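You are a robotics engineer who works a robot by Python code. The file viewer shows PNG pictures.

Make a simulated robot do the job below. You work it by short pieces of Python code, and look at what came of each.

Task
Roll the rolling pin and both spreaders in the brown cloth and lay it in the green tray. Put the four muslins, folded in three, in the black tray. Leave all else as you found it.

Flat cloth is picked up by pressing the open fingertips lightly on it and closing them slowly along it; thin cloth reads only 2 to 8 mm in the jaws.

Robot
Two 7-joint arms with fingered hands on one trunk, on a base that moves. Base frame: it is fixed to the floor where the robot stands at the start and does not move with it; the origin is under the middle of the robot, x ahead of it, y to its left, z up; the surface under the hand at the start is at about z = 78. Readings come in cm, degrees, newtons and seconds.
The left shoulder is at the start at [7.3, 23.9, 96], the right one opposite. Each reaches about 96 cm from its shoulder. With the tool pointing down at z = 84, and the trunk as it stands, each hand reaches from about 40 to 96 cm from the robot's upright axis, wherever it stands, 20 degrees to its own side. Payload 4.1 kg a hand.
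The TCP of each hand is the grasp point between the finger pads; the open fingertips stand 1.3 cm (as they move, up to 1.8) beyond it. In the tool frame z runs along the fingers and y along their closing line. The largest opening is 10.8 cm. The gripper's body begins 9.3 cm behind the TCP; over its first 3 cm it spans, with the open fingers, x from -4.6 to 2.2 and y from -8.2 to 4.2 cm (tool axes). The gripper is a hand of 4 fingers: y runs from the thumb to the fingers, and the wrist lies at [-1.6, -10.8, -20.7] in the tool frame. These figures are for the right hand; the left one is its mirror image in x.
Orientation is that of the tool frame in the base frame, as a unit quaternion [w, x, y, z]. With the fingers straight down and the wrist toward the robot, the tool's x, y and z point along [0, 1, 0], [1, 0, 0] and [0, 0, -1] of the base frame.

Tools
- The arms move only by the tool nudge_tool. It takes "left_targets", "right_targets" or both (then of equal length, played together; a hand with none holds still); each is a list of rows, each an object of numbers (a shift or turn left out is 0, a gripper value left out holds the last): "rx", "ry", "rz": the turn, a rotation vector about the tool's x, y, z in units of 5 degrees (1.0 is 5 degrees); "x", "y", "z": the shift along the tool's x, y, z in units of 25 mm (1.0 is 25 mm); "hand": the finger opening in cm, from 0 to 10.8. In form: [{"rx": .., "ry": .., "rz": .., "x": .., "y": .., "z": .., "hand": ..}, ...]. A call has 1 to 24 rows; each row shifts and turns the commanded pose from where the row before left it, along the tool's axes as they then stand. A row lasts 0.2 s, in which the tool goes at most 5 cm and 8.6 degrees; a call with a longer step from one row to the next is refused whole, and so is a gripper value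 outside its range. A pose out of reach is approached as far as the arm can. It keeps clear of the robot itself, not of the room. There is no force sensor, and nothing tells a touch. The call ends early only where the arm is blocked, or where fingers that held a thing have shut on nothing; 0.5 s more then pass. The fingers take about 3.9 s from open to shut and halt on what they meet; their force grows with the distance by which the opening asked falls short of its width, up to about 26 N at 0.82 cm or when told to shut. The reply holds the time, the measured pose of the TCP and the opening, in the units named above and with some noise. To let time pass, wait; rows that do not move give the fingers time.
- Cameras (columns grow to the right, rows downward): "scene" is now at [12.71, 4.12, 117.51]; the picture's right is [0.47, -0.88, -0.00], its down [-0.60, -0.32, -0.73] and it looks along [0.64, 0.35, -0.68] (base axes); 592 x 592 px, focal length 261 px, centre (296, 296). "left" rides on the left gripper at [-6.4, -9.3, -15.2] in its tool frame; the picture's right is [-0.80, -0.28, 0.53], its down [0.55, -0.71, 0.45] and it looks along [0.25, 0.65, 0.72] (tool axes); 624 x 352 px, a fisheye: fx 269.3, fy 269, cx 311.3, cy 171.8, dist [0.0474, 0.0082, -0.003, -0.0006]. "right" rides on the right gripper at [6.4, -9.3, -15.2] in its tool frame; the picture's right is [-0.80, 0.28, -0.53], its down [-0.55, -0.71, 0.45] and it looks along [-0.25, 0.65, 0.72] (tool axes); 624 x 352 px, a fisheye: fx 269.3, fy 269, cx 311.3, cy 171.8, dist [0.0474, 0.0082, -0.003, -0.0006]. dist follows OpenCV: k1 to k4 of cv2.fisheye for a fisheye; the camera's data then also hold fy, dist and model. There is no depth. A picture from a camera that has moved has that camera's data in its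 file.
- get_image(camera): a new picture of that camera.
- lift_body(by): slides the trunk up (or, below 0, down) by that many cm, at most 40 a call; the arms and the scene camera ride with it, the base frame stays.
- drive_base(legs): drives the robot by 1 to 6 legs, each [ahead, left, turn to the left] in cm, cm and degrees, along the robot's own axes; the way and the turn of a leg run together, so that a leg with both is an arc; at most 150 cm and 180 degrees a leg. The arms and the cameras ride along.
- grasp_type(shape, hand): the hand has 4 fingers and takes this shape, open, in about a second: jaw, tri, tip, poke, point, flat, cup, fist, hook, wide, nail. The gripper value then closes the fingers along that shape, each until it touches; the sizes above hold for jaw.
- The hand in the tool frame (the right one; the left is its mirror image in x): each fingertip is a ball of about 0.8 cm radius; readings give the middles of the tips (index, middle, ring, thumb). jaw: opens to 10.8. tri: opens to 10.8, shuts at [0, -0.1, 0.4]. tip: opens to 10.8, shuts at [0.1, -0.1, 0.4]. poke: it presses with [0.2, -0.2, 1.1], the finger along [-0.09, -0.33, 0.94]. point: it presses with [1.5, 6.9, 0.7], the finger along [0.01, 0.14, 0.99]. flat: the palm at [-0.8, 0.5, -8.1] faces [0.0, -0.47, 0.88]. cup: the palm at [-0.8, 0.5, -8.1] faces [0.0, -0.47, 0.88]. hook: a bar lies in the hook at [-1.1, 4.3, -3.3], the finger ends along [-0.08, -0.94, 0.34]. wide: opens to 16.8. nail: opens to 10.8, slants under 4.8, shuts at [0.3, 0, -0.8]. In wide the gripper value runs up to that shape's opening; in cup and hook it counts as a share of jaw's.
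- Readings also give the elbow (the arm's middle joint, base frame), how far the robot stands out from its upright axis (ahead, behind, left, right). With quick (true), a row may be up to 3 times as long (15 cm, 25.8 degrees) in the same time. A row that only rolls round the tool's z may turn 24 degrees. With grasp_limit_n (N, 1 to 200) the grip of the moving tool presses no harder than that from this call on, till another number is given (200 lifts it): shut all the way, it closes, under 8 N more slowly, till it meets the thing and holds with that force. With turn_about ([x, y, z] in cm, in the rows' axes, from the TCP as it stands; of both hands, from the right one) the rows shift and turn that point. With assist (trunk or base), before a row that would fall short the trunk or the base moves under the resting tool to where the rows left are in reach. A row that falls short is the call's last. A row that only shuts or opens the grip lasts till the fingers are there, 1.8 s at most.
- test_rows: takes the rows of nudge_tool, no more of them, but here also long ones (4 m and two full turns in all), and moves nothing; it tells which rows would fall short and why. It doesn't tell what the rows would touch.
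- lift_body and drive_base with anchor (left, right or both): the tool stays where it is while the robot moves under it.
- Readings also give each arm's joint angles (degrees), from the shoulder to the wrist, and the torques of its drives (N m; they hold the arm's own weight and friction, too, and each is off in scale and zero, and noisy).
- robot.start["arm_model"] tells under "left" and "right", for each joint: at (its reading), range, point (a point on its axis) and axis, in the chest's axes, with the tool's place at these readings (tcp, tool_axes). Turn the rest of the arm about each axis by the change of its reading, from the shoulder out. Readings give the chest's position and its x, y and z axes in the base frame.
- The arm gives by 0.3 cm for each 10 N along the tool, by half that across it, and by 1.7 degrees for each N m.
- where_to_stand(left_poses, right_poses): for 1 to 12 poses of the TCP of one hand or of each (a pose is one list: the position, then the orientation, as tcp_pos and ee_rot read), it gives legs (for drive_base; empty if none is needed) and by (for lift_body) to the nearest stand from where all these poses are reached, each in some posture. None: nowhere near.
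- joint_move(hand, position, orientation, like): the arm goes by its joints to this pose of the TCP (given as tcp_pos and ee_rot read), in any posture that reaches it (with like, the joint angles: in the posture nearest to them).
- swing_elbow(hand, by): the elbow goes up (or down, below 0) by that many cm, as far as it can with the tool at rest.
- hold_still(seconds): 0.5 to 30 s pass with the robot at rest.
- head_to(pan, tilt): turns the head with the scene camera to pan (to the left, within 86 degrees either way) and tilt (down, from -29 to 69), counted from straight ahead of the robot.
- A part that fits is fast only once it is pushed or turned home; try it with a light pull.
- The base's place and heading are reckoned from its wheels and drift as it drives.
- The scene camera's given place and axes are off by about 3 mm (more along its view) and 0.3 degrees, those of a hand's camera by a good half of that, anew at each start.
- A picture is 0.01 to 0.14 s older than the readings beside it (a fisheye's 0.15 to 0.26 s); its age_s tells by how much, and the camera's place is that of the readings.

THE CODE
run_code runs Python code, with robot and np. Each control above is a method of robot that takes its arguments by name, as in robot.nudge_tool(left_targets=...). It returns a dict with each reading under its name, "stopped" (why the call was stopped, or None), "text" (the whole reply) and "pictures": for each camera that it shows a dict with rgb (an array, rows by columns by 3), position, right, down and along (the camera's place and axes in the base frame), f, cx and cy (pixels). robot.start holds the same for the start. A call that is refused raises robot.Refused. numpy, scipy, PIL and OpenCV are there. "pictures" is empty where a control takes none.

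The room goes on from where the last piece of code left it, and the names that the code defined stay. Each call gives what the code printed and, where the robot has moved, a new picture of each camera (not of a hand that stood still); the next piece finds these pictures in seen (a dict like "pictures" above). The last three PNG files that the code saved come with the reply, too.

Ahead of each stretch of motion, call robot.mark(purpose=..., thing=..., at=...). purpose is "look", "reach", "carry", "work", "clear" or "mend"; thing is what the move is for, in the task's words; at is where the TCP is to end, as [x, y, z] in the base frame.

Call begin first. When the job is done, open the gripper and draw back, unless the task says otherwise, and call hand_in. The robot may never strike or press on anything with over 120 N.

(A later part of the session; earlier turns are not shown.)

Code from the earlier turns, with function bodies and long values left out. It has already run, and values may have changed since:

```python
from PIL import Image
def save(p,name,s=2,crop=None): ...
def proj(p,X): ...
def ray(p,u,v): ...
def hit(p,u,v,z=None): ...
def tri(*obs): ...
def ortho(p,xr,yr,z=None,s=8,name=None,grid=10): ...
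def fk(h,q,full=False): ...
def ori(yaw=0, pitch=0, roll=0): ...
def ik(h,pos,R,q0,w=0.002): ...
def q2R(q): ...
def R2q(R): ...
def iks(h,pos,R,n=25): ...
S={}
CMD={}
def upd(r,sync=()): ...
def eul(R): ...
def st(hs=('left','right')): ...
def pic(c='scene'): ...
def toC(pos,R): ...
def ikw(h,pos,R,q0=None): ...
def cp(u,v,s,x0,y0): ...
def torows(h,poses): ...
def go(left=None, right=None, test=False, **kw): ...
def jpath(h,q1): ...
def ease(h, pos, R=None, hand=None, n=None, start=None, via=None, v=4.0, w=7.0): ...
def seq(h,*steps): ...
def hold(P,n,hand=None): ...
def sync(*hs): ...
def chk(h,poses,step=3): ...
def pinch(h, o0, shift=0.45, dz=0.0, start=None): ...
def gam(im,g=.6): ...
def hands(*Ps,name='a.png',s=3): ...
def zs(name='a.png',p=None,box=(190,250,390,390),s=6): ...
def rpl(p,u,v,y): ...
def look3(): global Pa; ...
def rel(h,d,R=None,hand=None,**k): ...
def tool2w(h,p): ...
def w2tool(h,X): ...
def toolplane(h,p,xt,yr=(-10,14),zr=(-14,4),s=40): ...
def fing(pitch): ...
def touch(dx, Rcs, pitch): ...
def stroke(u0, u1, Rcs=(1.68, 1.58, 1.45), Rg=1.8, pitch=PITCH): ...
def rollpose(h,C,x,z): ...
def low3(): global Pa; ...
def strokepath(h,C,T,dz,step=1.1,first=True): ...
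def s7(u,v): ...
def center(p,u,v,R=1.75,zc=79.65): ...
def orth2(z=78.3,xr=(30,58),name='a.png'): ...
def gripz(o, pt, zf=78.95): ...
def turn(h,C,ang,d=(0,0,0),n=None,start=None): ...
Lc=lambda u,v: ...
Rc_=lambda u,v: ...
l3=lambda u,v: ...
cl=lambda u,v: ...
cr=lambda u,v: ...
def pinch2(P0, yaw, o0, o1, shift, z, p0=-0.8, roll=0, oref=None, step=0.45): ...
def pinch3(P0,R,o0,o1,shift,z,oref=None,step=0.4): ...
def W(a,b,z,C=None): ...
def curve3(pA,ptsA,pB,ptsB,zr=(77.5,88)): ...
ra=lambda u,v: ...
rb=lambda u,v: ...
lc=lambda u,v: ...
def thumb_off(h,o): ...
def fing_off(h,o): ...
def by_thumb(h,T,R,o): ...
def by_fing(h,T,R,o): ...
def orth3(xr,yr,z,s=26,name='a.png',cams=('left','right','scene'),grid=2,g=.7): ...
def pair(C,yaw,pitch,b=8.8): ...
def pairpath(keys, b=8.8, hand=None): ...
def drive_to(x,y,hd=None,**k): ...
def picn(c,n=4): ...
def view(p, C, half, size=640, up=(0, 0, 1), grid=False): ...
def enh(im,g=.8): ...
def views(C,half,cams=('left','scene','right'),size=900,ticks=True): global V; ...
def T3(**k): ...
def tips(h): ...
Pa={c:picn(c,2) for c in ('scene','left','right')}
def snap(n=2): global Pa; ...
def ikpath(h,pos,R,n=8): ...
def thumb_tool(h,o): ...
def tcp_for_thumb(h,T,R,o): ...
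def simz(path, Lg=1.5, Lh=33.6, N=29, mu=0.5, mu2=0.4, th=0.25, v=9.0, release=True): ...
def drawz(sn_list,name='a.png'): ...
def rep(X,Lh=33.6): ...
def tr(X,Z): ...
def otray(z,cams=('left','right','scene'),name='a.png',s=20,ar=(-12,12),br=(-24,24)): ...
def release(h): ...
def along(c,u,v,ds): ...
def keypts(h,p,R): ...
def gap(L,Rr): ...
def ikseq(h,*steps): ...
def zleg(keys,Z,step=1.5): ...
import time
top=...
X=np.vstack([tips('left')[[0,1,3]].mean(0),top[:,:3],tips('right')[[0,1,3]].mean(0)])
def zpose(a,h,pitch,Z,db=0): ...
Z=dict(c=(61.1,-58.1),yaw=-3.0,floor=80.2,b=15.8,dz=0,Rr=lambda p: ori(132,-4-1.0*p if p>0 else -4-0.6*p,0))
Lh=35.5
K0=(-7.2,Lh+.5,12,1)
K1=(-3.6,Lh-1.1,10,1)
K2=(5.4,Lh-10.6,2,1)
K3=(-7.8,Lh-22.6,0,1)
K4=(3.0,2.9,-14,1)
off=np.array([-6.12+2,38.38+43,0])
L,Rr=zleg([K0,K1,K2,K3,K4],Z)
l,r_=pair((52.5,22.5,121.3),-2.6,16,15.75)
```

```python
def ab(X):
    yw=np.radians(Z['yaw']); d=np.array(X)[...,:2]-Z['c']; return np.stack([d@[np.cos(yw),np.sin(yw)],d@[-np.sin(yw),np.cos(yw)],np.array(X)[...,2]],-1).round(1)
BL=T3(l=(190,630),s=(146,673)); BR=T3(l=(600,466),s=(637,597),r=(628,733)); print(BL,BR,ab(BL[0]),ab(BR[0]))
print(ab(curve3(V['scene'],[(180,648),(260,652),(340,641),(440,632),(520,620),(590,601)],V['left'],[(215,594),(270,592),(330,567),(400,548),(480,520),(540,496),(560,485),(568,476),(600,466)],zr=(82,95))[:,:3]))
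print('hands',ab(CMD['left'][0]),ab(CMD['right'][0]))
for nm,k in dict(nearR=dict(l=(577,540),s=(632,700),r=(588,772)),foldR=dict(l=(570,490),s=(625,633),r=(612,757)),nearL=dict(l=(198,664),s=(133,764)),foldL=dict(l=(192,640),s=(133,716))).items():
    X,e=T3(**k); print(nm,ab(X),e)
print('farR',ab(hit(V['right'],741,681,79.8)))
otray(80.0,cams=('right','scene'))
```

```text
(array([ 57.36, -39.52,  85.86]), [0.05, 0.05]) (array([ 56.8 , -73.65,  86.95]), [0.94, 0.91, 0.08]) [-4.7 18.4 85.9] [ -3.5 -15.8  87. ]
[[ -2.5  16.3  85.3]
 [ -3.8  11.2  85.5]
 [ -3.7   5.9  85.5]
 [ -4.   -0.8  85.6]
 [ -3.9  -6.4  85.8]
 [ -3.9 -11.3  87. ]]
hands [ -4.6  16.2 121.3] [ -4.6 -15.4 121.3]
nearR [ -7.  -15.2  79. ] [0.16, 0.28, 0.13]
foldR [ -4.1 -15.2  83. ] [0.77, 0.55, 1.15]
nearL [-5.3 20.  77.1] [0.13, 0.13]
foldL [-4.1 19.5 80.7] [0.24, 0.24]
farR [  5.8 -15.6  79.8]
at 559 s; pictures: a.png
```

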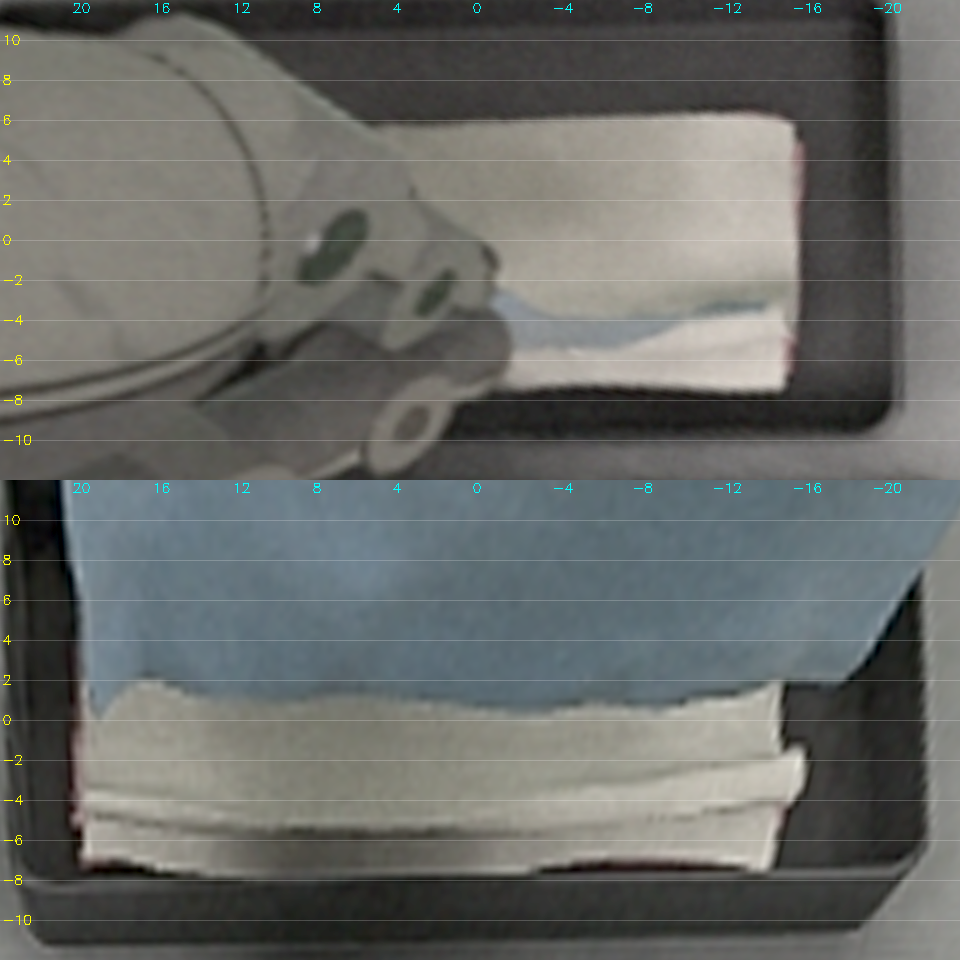

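```python
Z=dict(c=(61.1,-58.1),yaw=-3.0,floor=80.1,b=15.7,dz=0.6,Rr=lambda p: ori(132,-4-0.9*p if p>0 else -4-0.7*p,0)); Lh=35.7
K0=(-7.3,Lh+.5,12,1);K1=(-3.7,Lh-1.4,10,1);K2=(5.3,Lh-10.8,2,1.1)
l,r_=zpose(*K0[:3],Z,K0[3])
L=seq('left',dict(pos=l[0],R=l[1],n=6)); Rr=seq('right',dict(pos=r_[0],R=r_[1],n=6))
L2,R2_=zleg([K0,K1,K2],Z); L+=L2; Rr+=R2_
chk('left',L,6); chk('right',Rr,6)
robot.mark(purpose='work',thing='blue muslin',at=[66.4,-57.3,105])
r=go(L,Rr); st(); snap(2); views((61,-57,82),22)
```

```text
left [ 55. -41. 117.] [88.0, 46.0, -67.0, 135.0, 52.0, -103.0, 101.0] 0.0 [ 44.  -5. 129.]
left [ 61. -41. 112.] [84.0, 44.0, -70.0, 122.0, 49.0, -93.0, 93.0] 0.0 [ 44.  -5. 126.]
left [ 67. -42. 105.] [80.0, 40.0, -73.0, 107.0, 49.0, -84.0, 85.0] 0.0 [ 45.  -7. 123.]
right [ 53. -72. 116.] [99.0, 73.0, -78.0, 102.0, 132.0, -92.0, -83.0] 0.0 [ 29. -93. 137.]
right [ 60. -73. 111.] [93.0, 63.0, -79.0, 85.0, 131.0, -94.0, -92.0] 0.0 [ 34. -90. 134.]
right [ 66. -73. 105.] [88.0, 51.0, -78.0, 61.0, 129.0, -99.0, -104.0] 0.0 [ 39. -85. 129.]
t 563.5 base [-2.31, -41.24, -2.5] chest [-1.5, -41.47, 122.16]
left [67.16, -41.61, 105.36] [-3.  2. -0.] open 0.0 err [-0.11 -0.01  0.06] q [80.0, 40.0, -72.0, 108.0, 48.0, -85.0, 85.0] elb [44.6, -6.9, 122.5]
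right [65.58, -72.98, 104.7] [ 1.318e+02 -5.600e+00  1.000e-01] open 0.0 err [-0.05 -0.02  0.  ] q [87.0, 52.0, -77.0, 63.0, 128.0, -98.0, -103.0] elb [38.5, -85.1, 129.1]
at 564 s; pictures: scene, right, left, a.png, b.png, c.png
```

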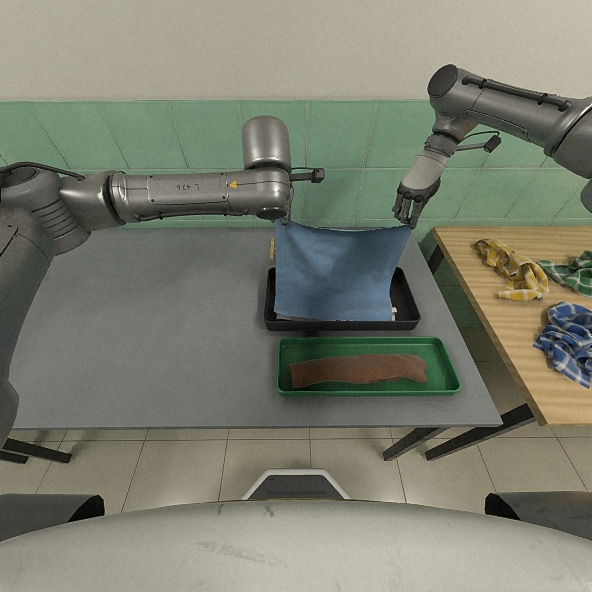

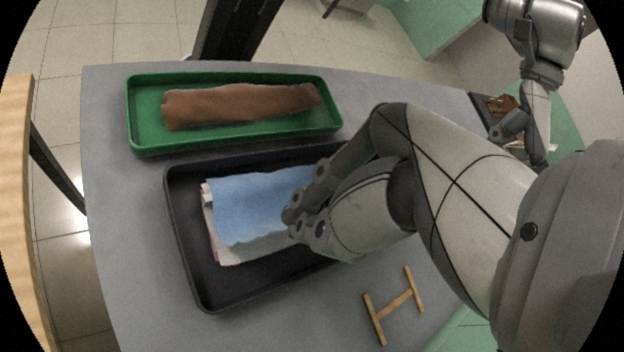

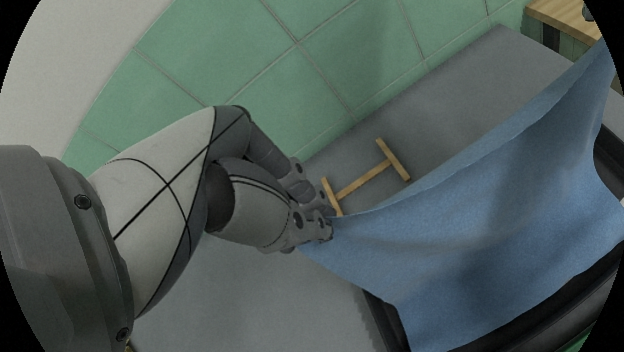

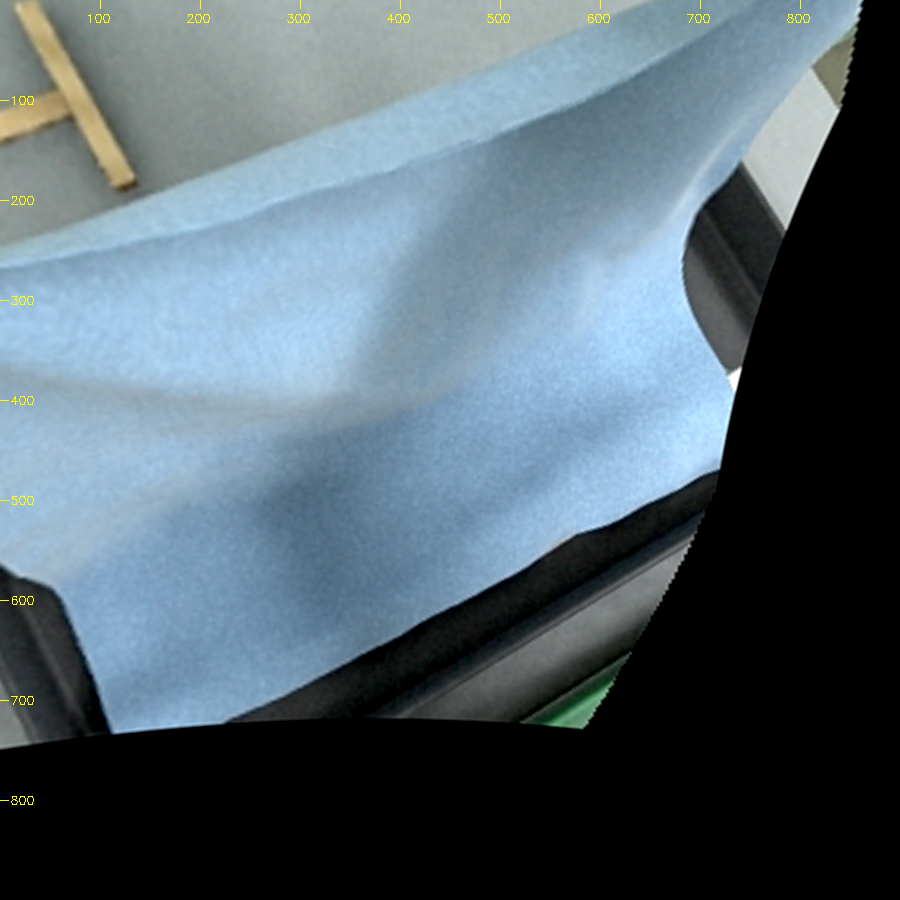

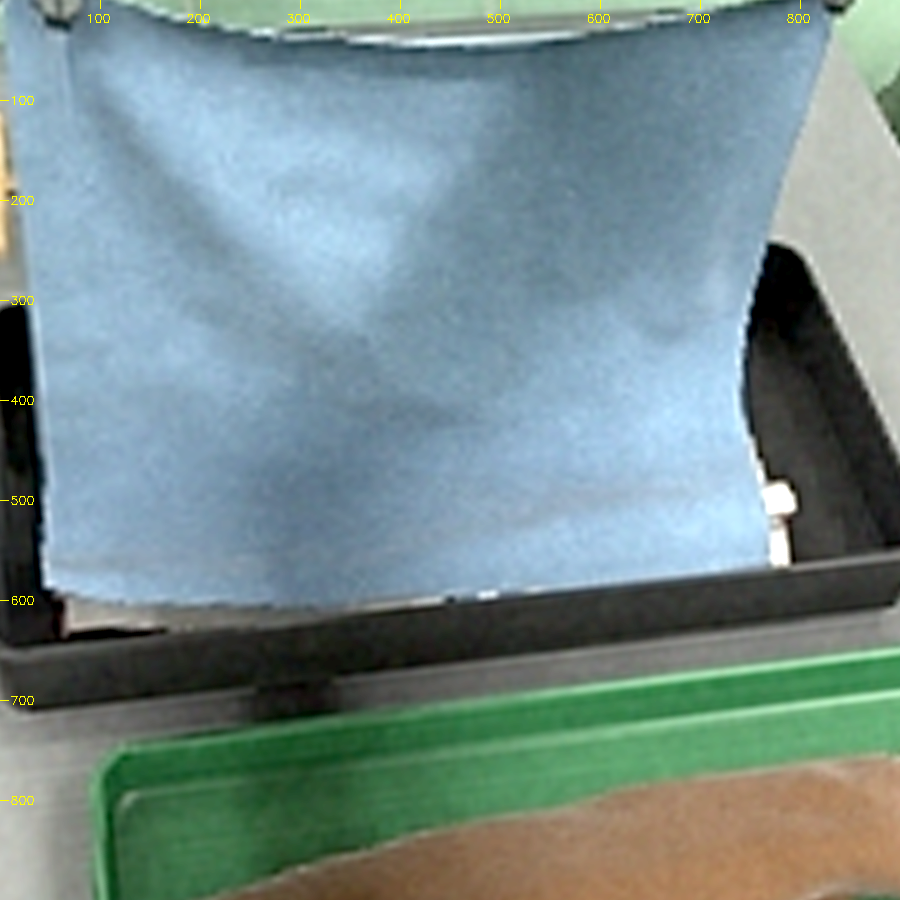

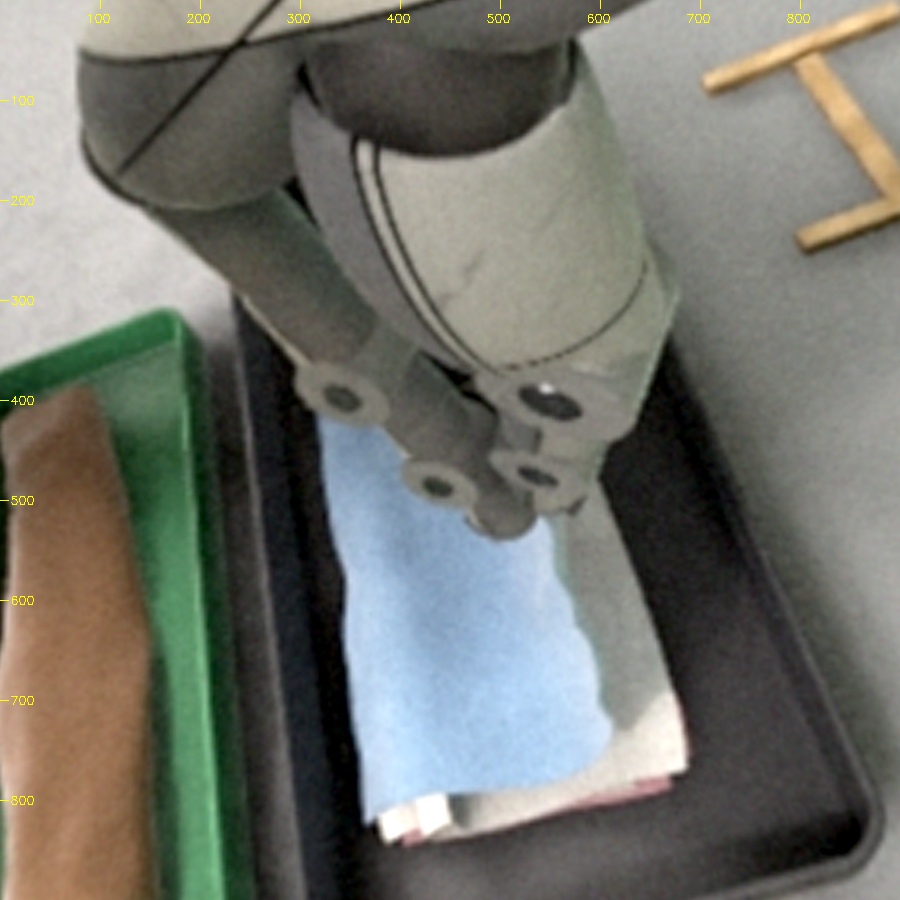

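```python
rp=[(365,822),(400,805),(450,794),(500,790),(550,782),(590,765),(610,735),(603,690),(590,640),(565,585),(550,530)]
sp=[(770,567),(762,500),(752,450),(743,400),(745,340),(760,270),(780,190),(800,120),(830,15)]
print(ab(curve3(V['right'],rp,V['scene'],sp,zr=(78,100))[:,:3]))
lp=[(720,468),(650,500),(570,538),(480,590),(400,635),(300,686),(230,720)]
print(ab(curve3(V['left'],lp,V['right'],[(365,822),(358,720),(345,640),(345,570),(328,500),(318,420),(300,330)],zr=(78,85))[:,:3]))
print(ab(curve3(V['left'],[(110,730),(90,670),(65,605),(50,583),(0,565)],V['scene'],[(45,587),(45,500),(38,400),(28,280),(10,50)],zr=(78,92))[:,:3]))
otray(81.0,cams=('left','right'))
```

```text
[[ -7.8 -14.3  79.7]
 [ -6.2 -14.   79.5]
 [ -3.8 -14.2  80.1]
 [ -1.7 -14.6  80. ]
 [  0.5 -14.9  80.1]
 [  2.3 -14.8  80.9]
 [  3.6 -14.7  83.9]
 [  4.2 -14.7  89.2]
 [  4.5 -14.7  94.1]
 [  4.6 -14.8  98.4]
 [  4.7 -14.  100. ]]
[[ -7.5 -12.1  80. ]
 [ -7.1  -7.2  81.1]
 [ -6.8  -2.6  80.5]
 [ -6.8   3.   81.4]
 [ -6.8   7.4  81.6]
 [ -6.6  12.4  81.6]
 [ -6.6  16.2  78. ]]
[[-4.2 20.7 79.6]
 [-1.3 20.8 78. ]
 [ 2.1 20.6 78. ]
 [ 3.4 20.8 78. ]
 [ 3.6 20.4 85. ]]
at 564 s; pictures: a.png
```

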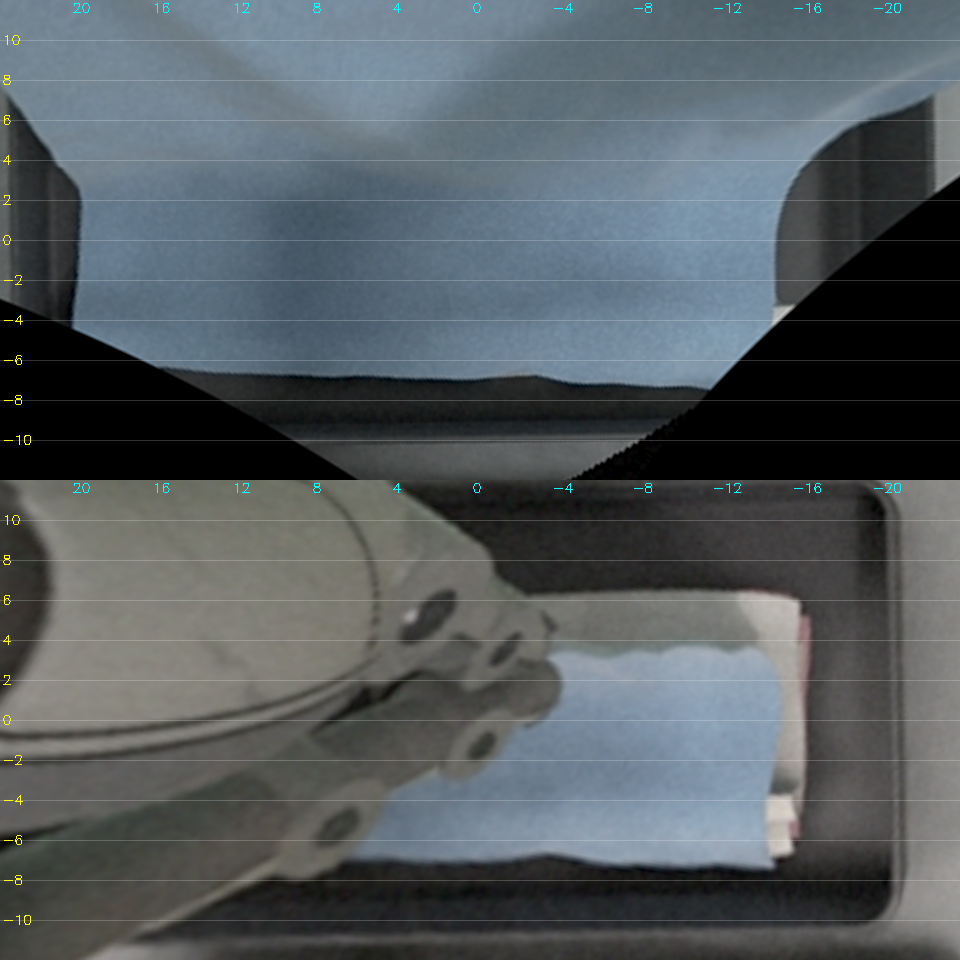

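```python
K2b=(4.3,Lh-12.2,1,1.2);K3=(-8.3,Lh-23.2,0,1.4);K4=(2.9,2.9,-14,1.5)
L,Rr=zleg([K2,K2b,K3,K4],Z)
chk('left',L,4); chk('right',Rr,4)
robot.mark(purpose='work',thing='blue muslin',at=[64.1,-56.7,83])
r=go(L,Rr); st(); snap(2); otray(81)
```

```text
left [ 65. -41. 103.] [78.0, 40.0, -73.0, 111.0, 47.0, -85.0, 87.0] 0.0 [ 45.  -6. 121.]
left [ 61. -41.  99.] [73.0, 41.0, -76.0, 118.0, 42.0, -88.0, 93.0] 0.0 [ 44.  -5. 118.]
left [ 56. -41.  95.] [69.0, 40.0, -79.0, 125.0, 36.0, -91.0, 98.0] 0.0 [ 43.  -4. 115.]
left [ 56. -41.  91.] [66.0, 39.0, -81.0, 121.0, 35.0, -87.0, 97.0] 0.0 [ 42.  -5. 113.]
left [ 61. -41.  87.] [66.0, 36.0, -80.0, 108.0, 41.0, -79.0, 90.0] 0.0 [ 43.  -6. 112.]
left [ 65. -41.  83.] [66.0, 31.0, -80.0, 92.0, 49.0, -72.0, 80.0] 0.0 [ 43. -10. 111.]
right [ 63. -73. 102.] [85.0, 54.0, -78.0, 69.0, 129.0, -95.0, -102.0] 0.0 [ 38. -87. 128.]
right [ 59. -72.  98.] [81.0, 60.0, -79.0, 83.0, 128.0, -87.0, -98.0] 0.0 [ 35. -91. 127.]
right [ 54. -72.  94.] [77.0, 65.0, -81.0, 95.0, 127.0, -80.0, -96.0] 0.0 [ 33. -93. 126.]
right [ 54. -72.  90.] [74.0, 62.0, -81.0, 91.0, 127.0, -78.0, -99.0] 0.0 [ 33. -93. 124.]
right [ 59. -72.  87.] [71.0, 52.0, -80.0, 72.0, 128.0, -85.0, -108.0] 0.0 [ 37. -88. 120.]
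right [ 63. -72.  83.] [70.0, 36.0, -75.0, 39.0, 125.0, -98.0, -122.0] 0.0 [ 41. -80. 115.]
t 570.1 base [-2.31, -41.24, -2.5] chest [-1.47, -41.47, 122.21]
left [65.2, -41.11, 83.03] [ -3.  -13.9  -0.1] open 0.0 err [ 0.06 -0.02 -0.03] q [67.0, 32.0, -81.0, 92.0, 49.0, -72.0, 81.0] elb [43.3, -9.3, 111.7]
right [63.17, -72.4, 82.88] [131.8   5.9  -0.3] open 0.0 err [ 0.16  0.02 -0.06] q [70.0, 37.0, -77.0, 40.0, 128.0, -96.0, -122.0] elb [40.5, -79.9, 115.4]
at 570 s; pictures: scene, right, left, a.png
```

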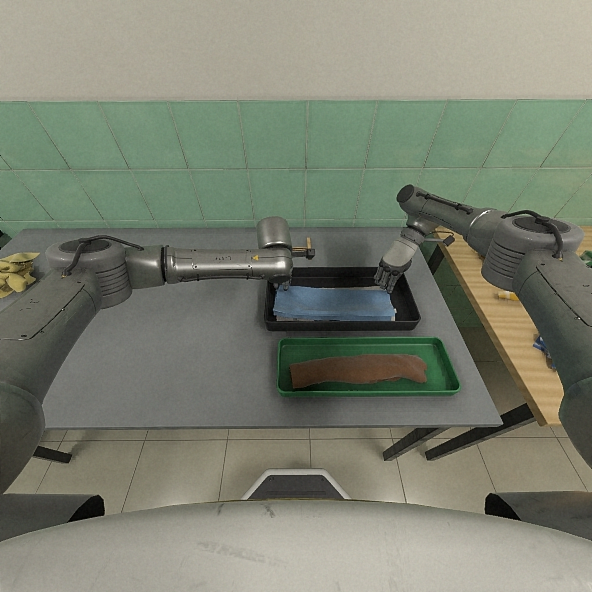

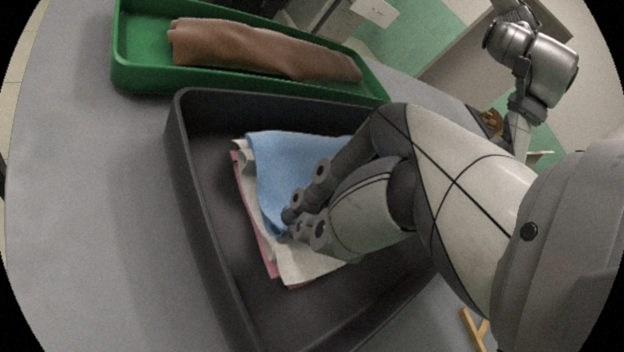

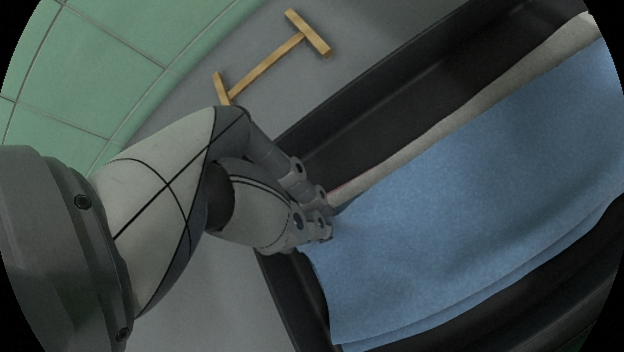

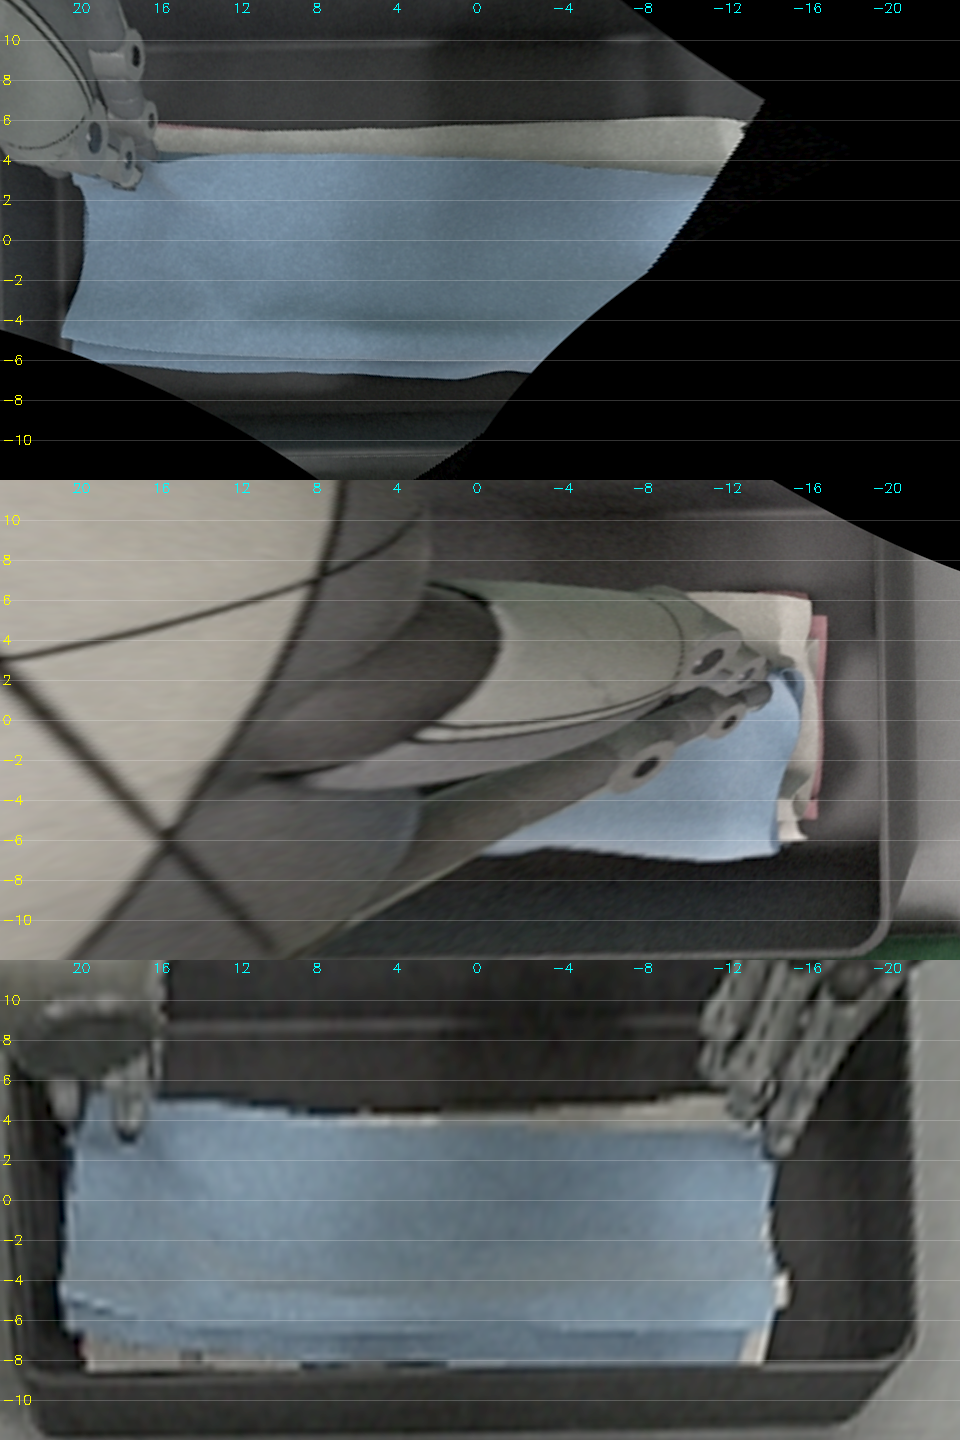

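```python
views((59.5,-71,81),9,cams=('right','scene'))
Image.fromarray(enh(view(Pa['left'],(62,-42,81),9,900)['rgb'])).save('c.png')
```

```text
at 570 s; pictures: a.png, b.png, c.png
```

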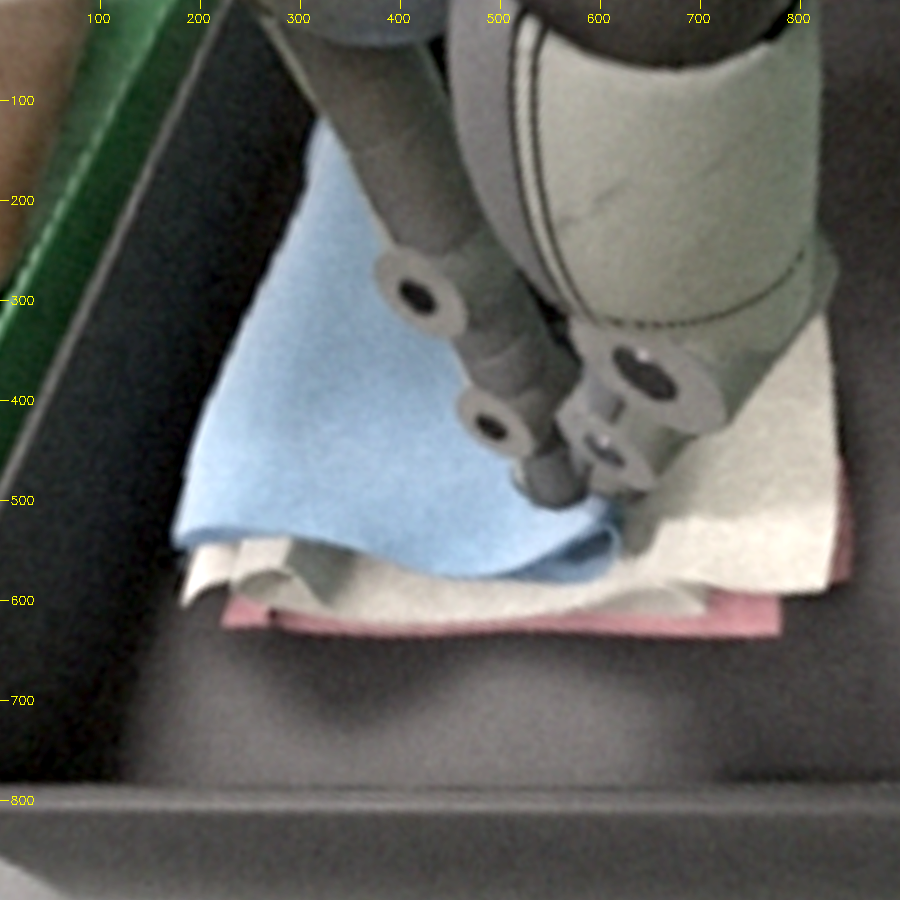

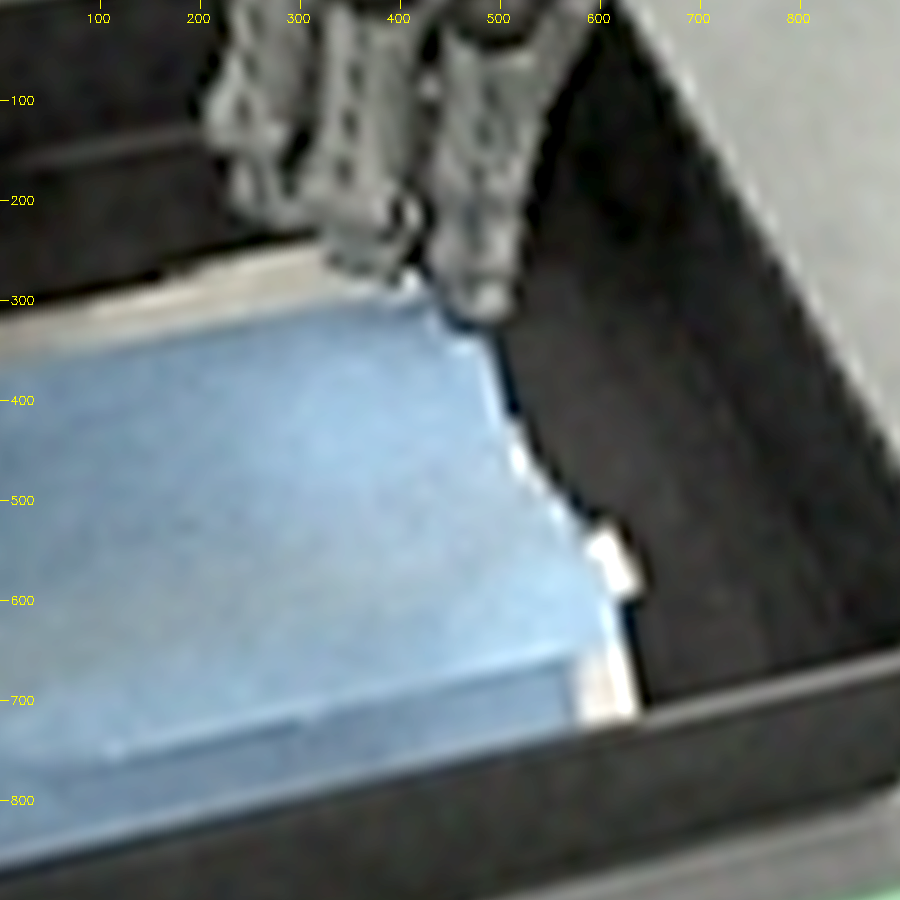

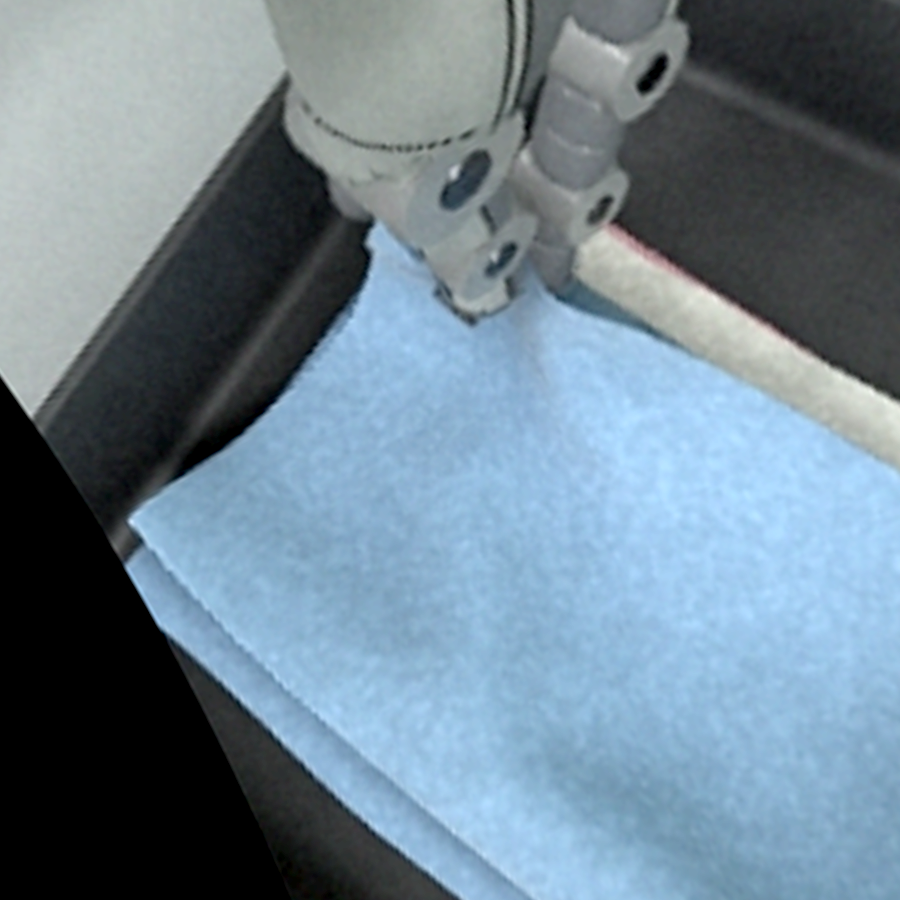

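```python
robot.mark(purpose='clear',thing='blue muslin',at=[65,-57,88])
r=go(release('left'),release('right')); st(); snap(2); otray(81)
```

```text
t 573.2 base [-2.31, -41.24, -2.5] chest [-1.44, -41.46, 122.2]
left [66.09, -41.09, 88.03] [ -3.  -13.9  -0.1] open 4.29 err [ 0.05 -0.   -0.03] q [71.0, 34.0, -79.0, 94.0, 53.0, -75.0, 80.0] elb [44.2, -8.9, 114.9]
right [63.96, -72.38, 87.99] [131.9   5.9  -0.2] open 4.41 err [0.05 0.04 0.05] q [74.0, 40.0, -78.0, 44.0, 130.0, -98.0, -118.0] elb [40.6, -81.1, 118.6]
at 573 s; pictures: scene, right, left, a.png
```

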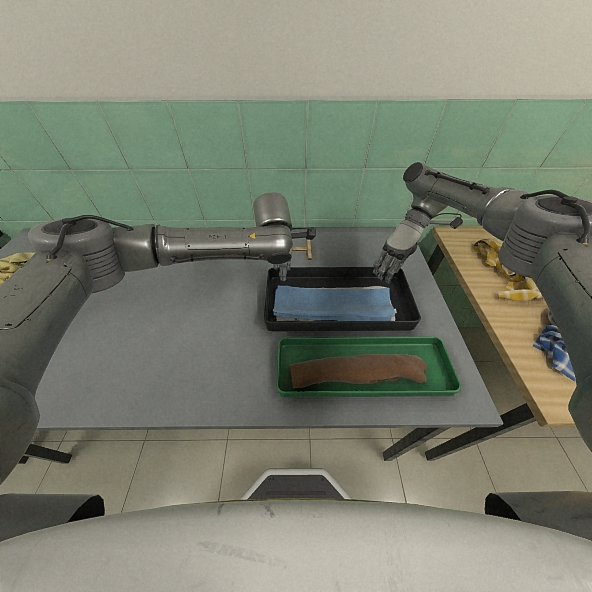

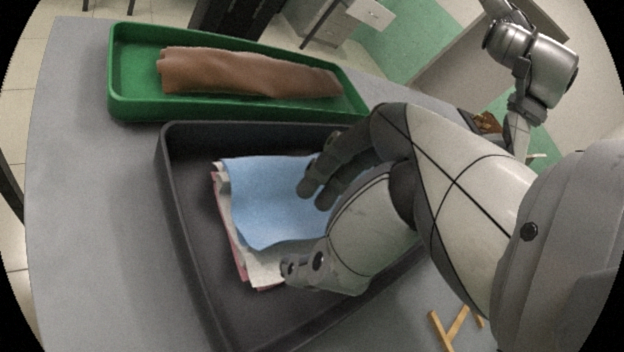

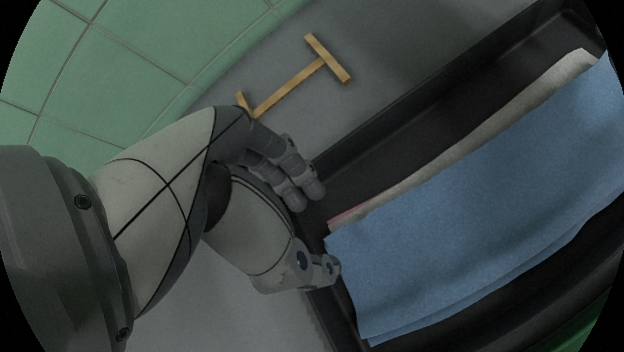

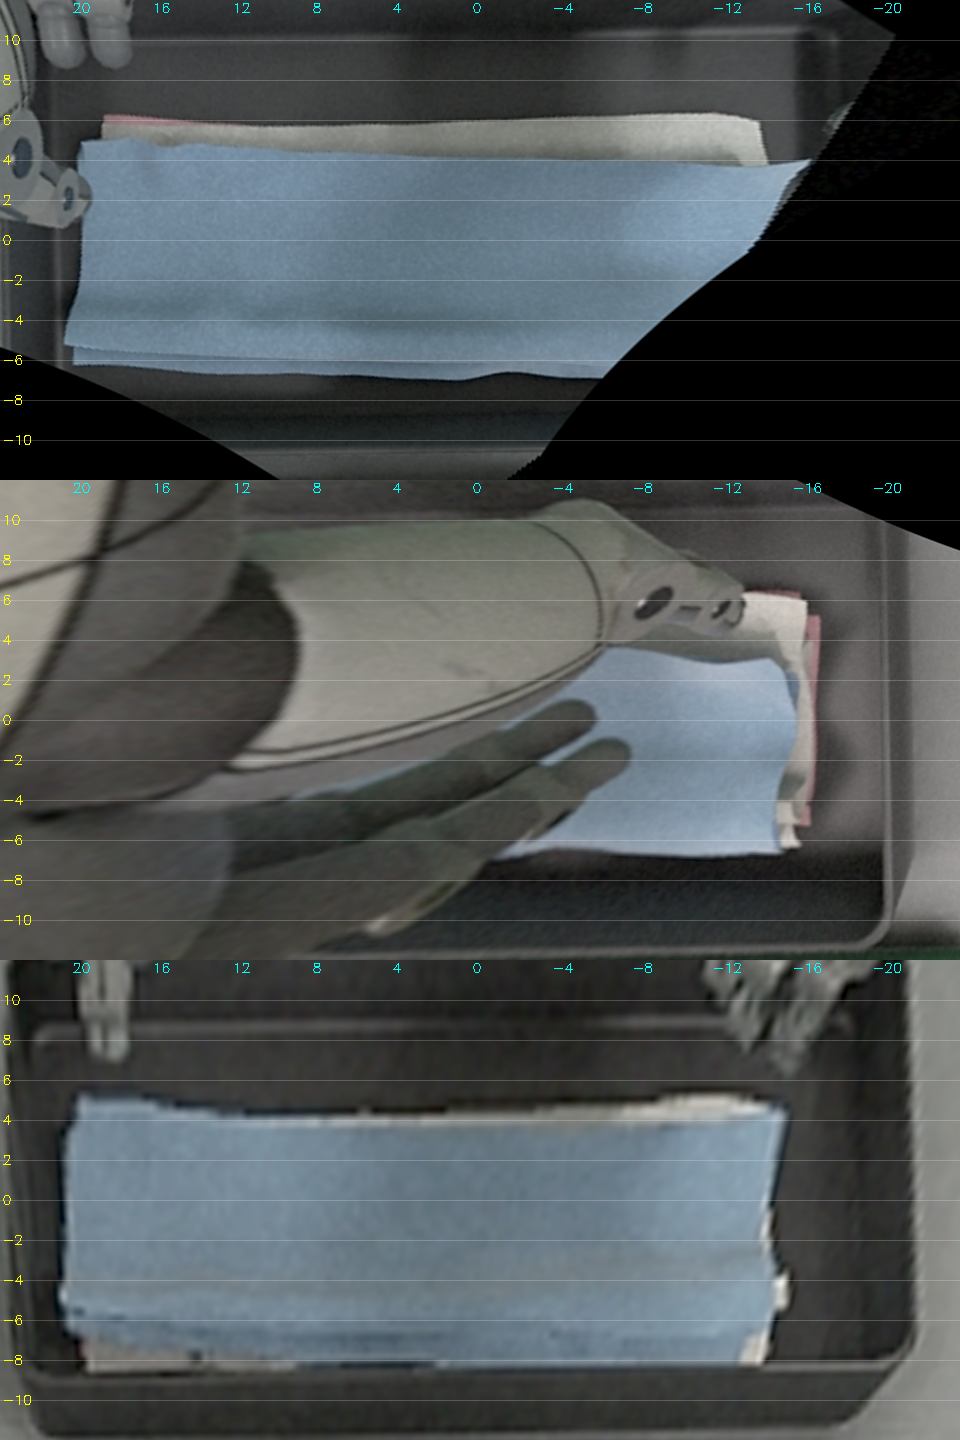

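```python
print({k:v for k,v in S.items() if 'stand' in k or 'out' in k})
L=seq('left',dict(pos=np.array([62,-24,99.]),R=ori(-2.5,10,0),via=[(66,-40,97)],n=14))
Rr=seq('right',dict(pos=np.array([60,-53,100.]),R=ori(30,10,0),via=[(63,-70,98)],n=16))
chk('left',L,5); chk('right',Rr,4); print(gap(L,Rr))
robot.mark(purpose='reach',thing='yellow muslin',at=[66,53,99])
r=go(L,Rr); st()
if not r['stopped']:
    drive_to(2,38); st()
    snap(4); views((82,53,80),15)
```

```text
{'stands out': [83.0, 29.0, 41.0, 45.0], "left joints allow a turn about the tool's z of": [110.0, -90.0], "right joints allow a turn about the tool's z of": [100.0, -70.0], 'left hand out of reach, approached as far as the arm can': 'row 14 (row 14: the arm is stretched; short by 0.4 cm and 4.0 degrees)', 'right hand out of reach, approached as far as the arm can': 'row 6 (row 6: the arm is stretched; short by 0.8 cm and 0.0 degrees)'}
left [ 66. -39.  93.] [72.0, 40.0, -77.0, 104.0, 49.0, -77.0, 83.0] 0.0 [ 44.  -5. 117.]
left [ 64. -31.  97.] [69.0, 53.0, -76.0, 119.0, 40.0, -78.0, 87.0] 0.0 [ 40.   3. 119.]
left [ 62. -24.  99.] [62.0, 65.0, -75.0, 128.0, 28.0, -73.0, 88.0] 0.0 [ 34.   9. 119.]
right [ 63. -70.  93.] [76.0, 55.0, -79.0, 68.0, 138.0, -76.0, -92.0] 0.0 [ 37. -89. 123.]
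right [ 62. -65.  97.] [83.0, 65.0, -88.0, 94.0, 136.0, -44.0, -61.0] 0.0 [ 33. -93. 128.]
right [ 61. -59.  99.] [66.0, 67.0, -72.0, 118.0, 72.0, -36.0, 15.0] 0.0 [ 30. -95. 122.]
right [ 60. -53. 100.] [59.0, 56.0, -64.0, 125.0, 38.0, -60.0, 57.0] 0.0 [ 33. -92. 115.]
[27. 26. 26. 26. 26. 27. 27. 27. 27. 28. 28. 28. 29. 28. 25. 24.]
t 578.2 base [-2.31, -41.24, -2.5] chest [-1.59, -41.34, 122.13]
left [62.03, -23.95, 99.01] [-2.6 10.  -0. ] open 4.29 err [0.03 0.05 0.01] q [63.0, 65.0, -75.0, 129.0, 28.0, -74.0, 89.0] elb [34.1, 9.6, 119.7]
right [60.05, -52.97, 100.07] [30.   9.9 -0.1] open 4.41 err [0.05 0.03 0.07] q [55.0, 54.0, -59.0, 126.0, 39.0, -64.0, 53.0] elb [32.2, -91.2, 112.9]
[0.85, 79.35, 0.0] None
t 582.7 base [3.0, 38.53, -3.4] chest [3.16, 38.4, 122.13]
left [67.01, 54.92, 99.02] [-3.4 10.   0.1] open 4.29 err [0. 0. 0.] q [63.0, 65.0, -75.0, 129.0, 28.0, -73.0, 89.0] elb [39.5, 89.0, 119.7]
right [64.63, 25.94, 100.02] [29.2  9.9 -0.1] open 4.41 err [0. 0. 0.] q [55.0, 54.0, -59.0, 126.0, 39.0, -64.0, 53.0] elb [36.3, -11.8, 112.8]
at 583 s; pictures: scene, right, left, a.png, b.png, c.png
```

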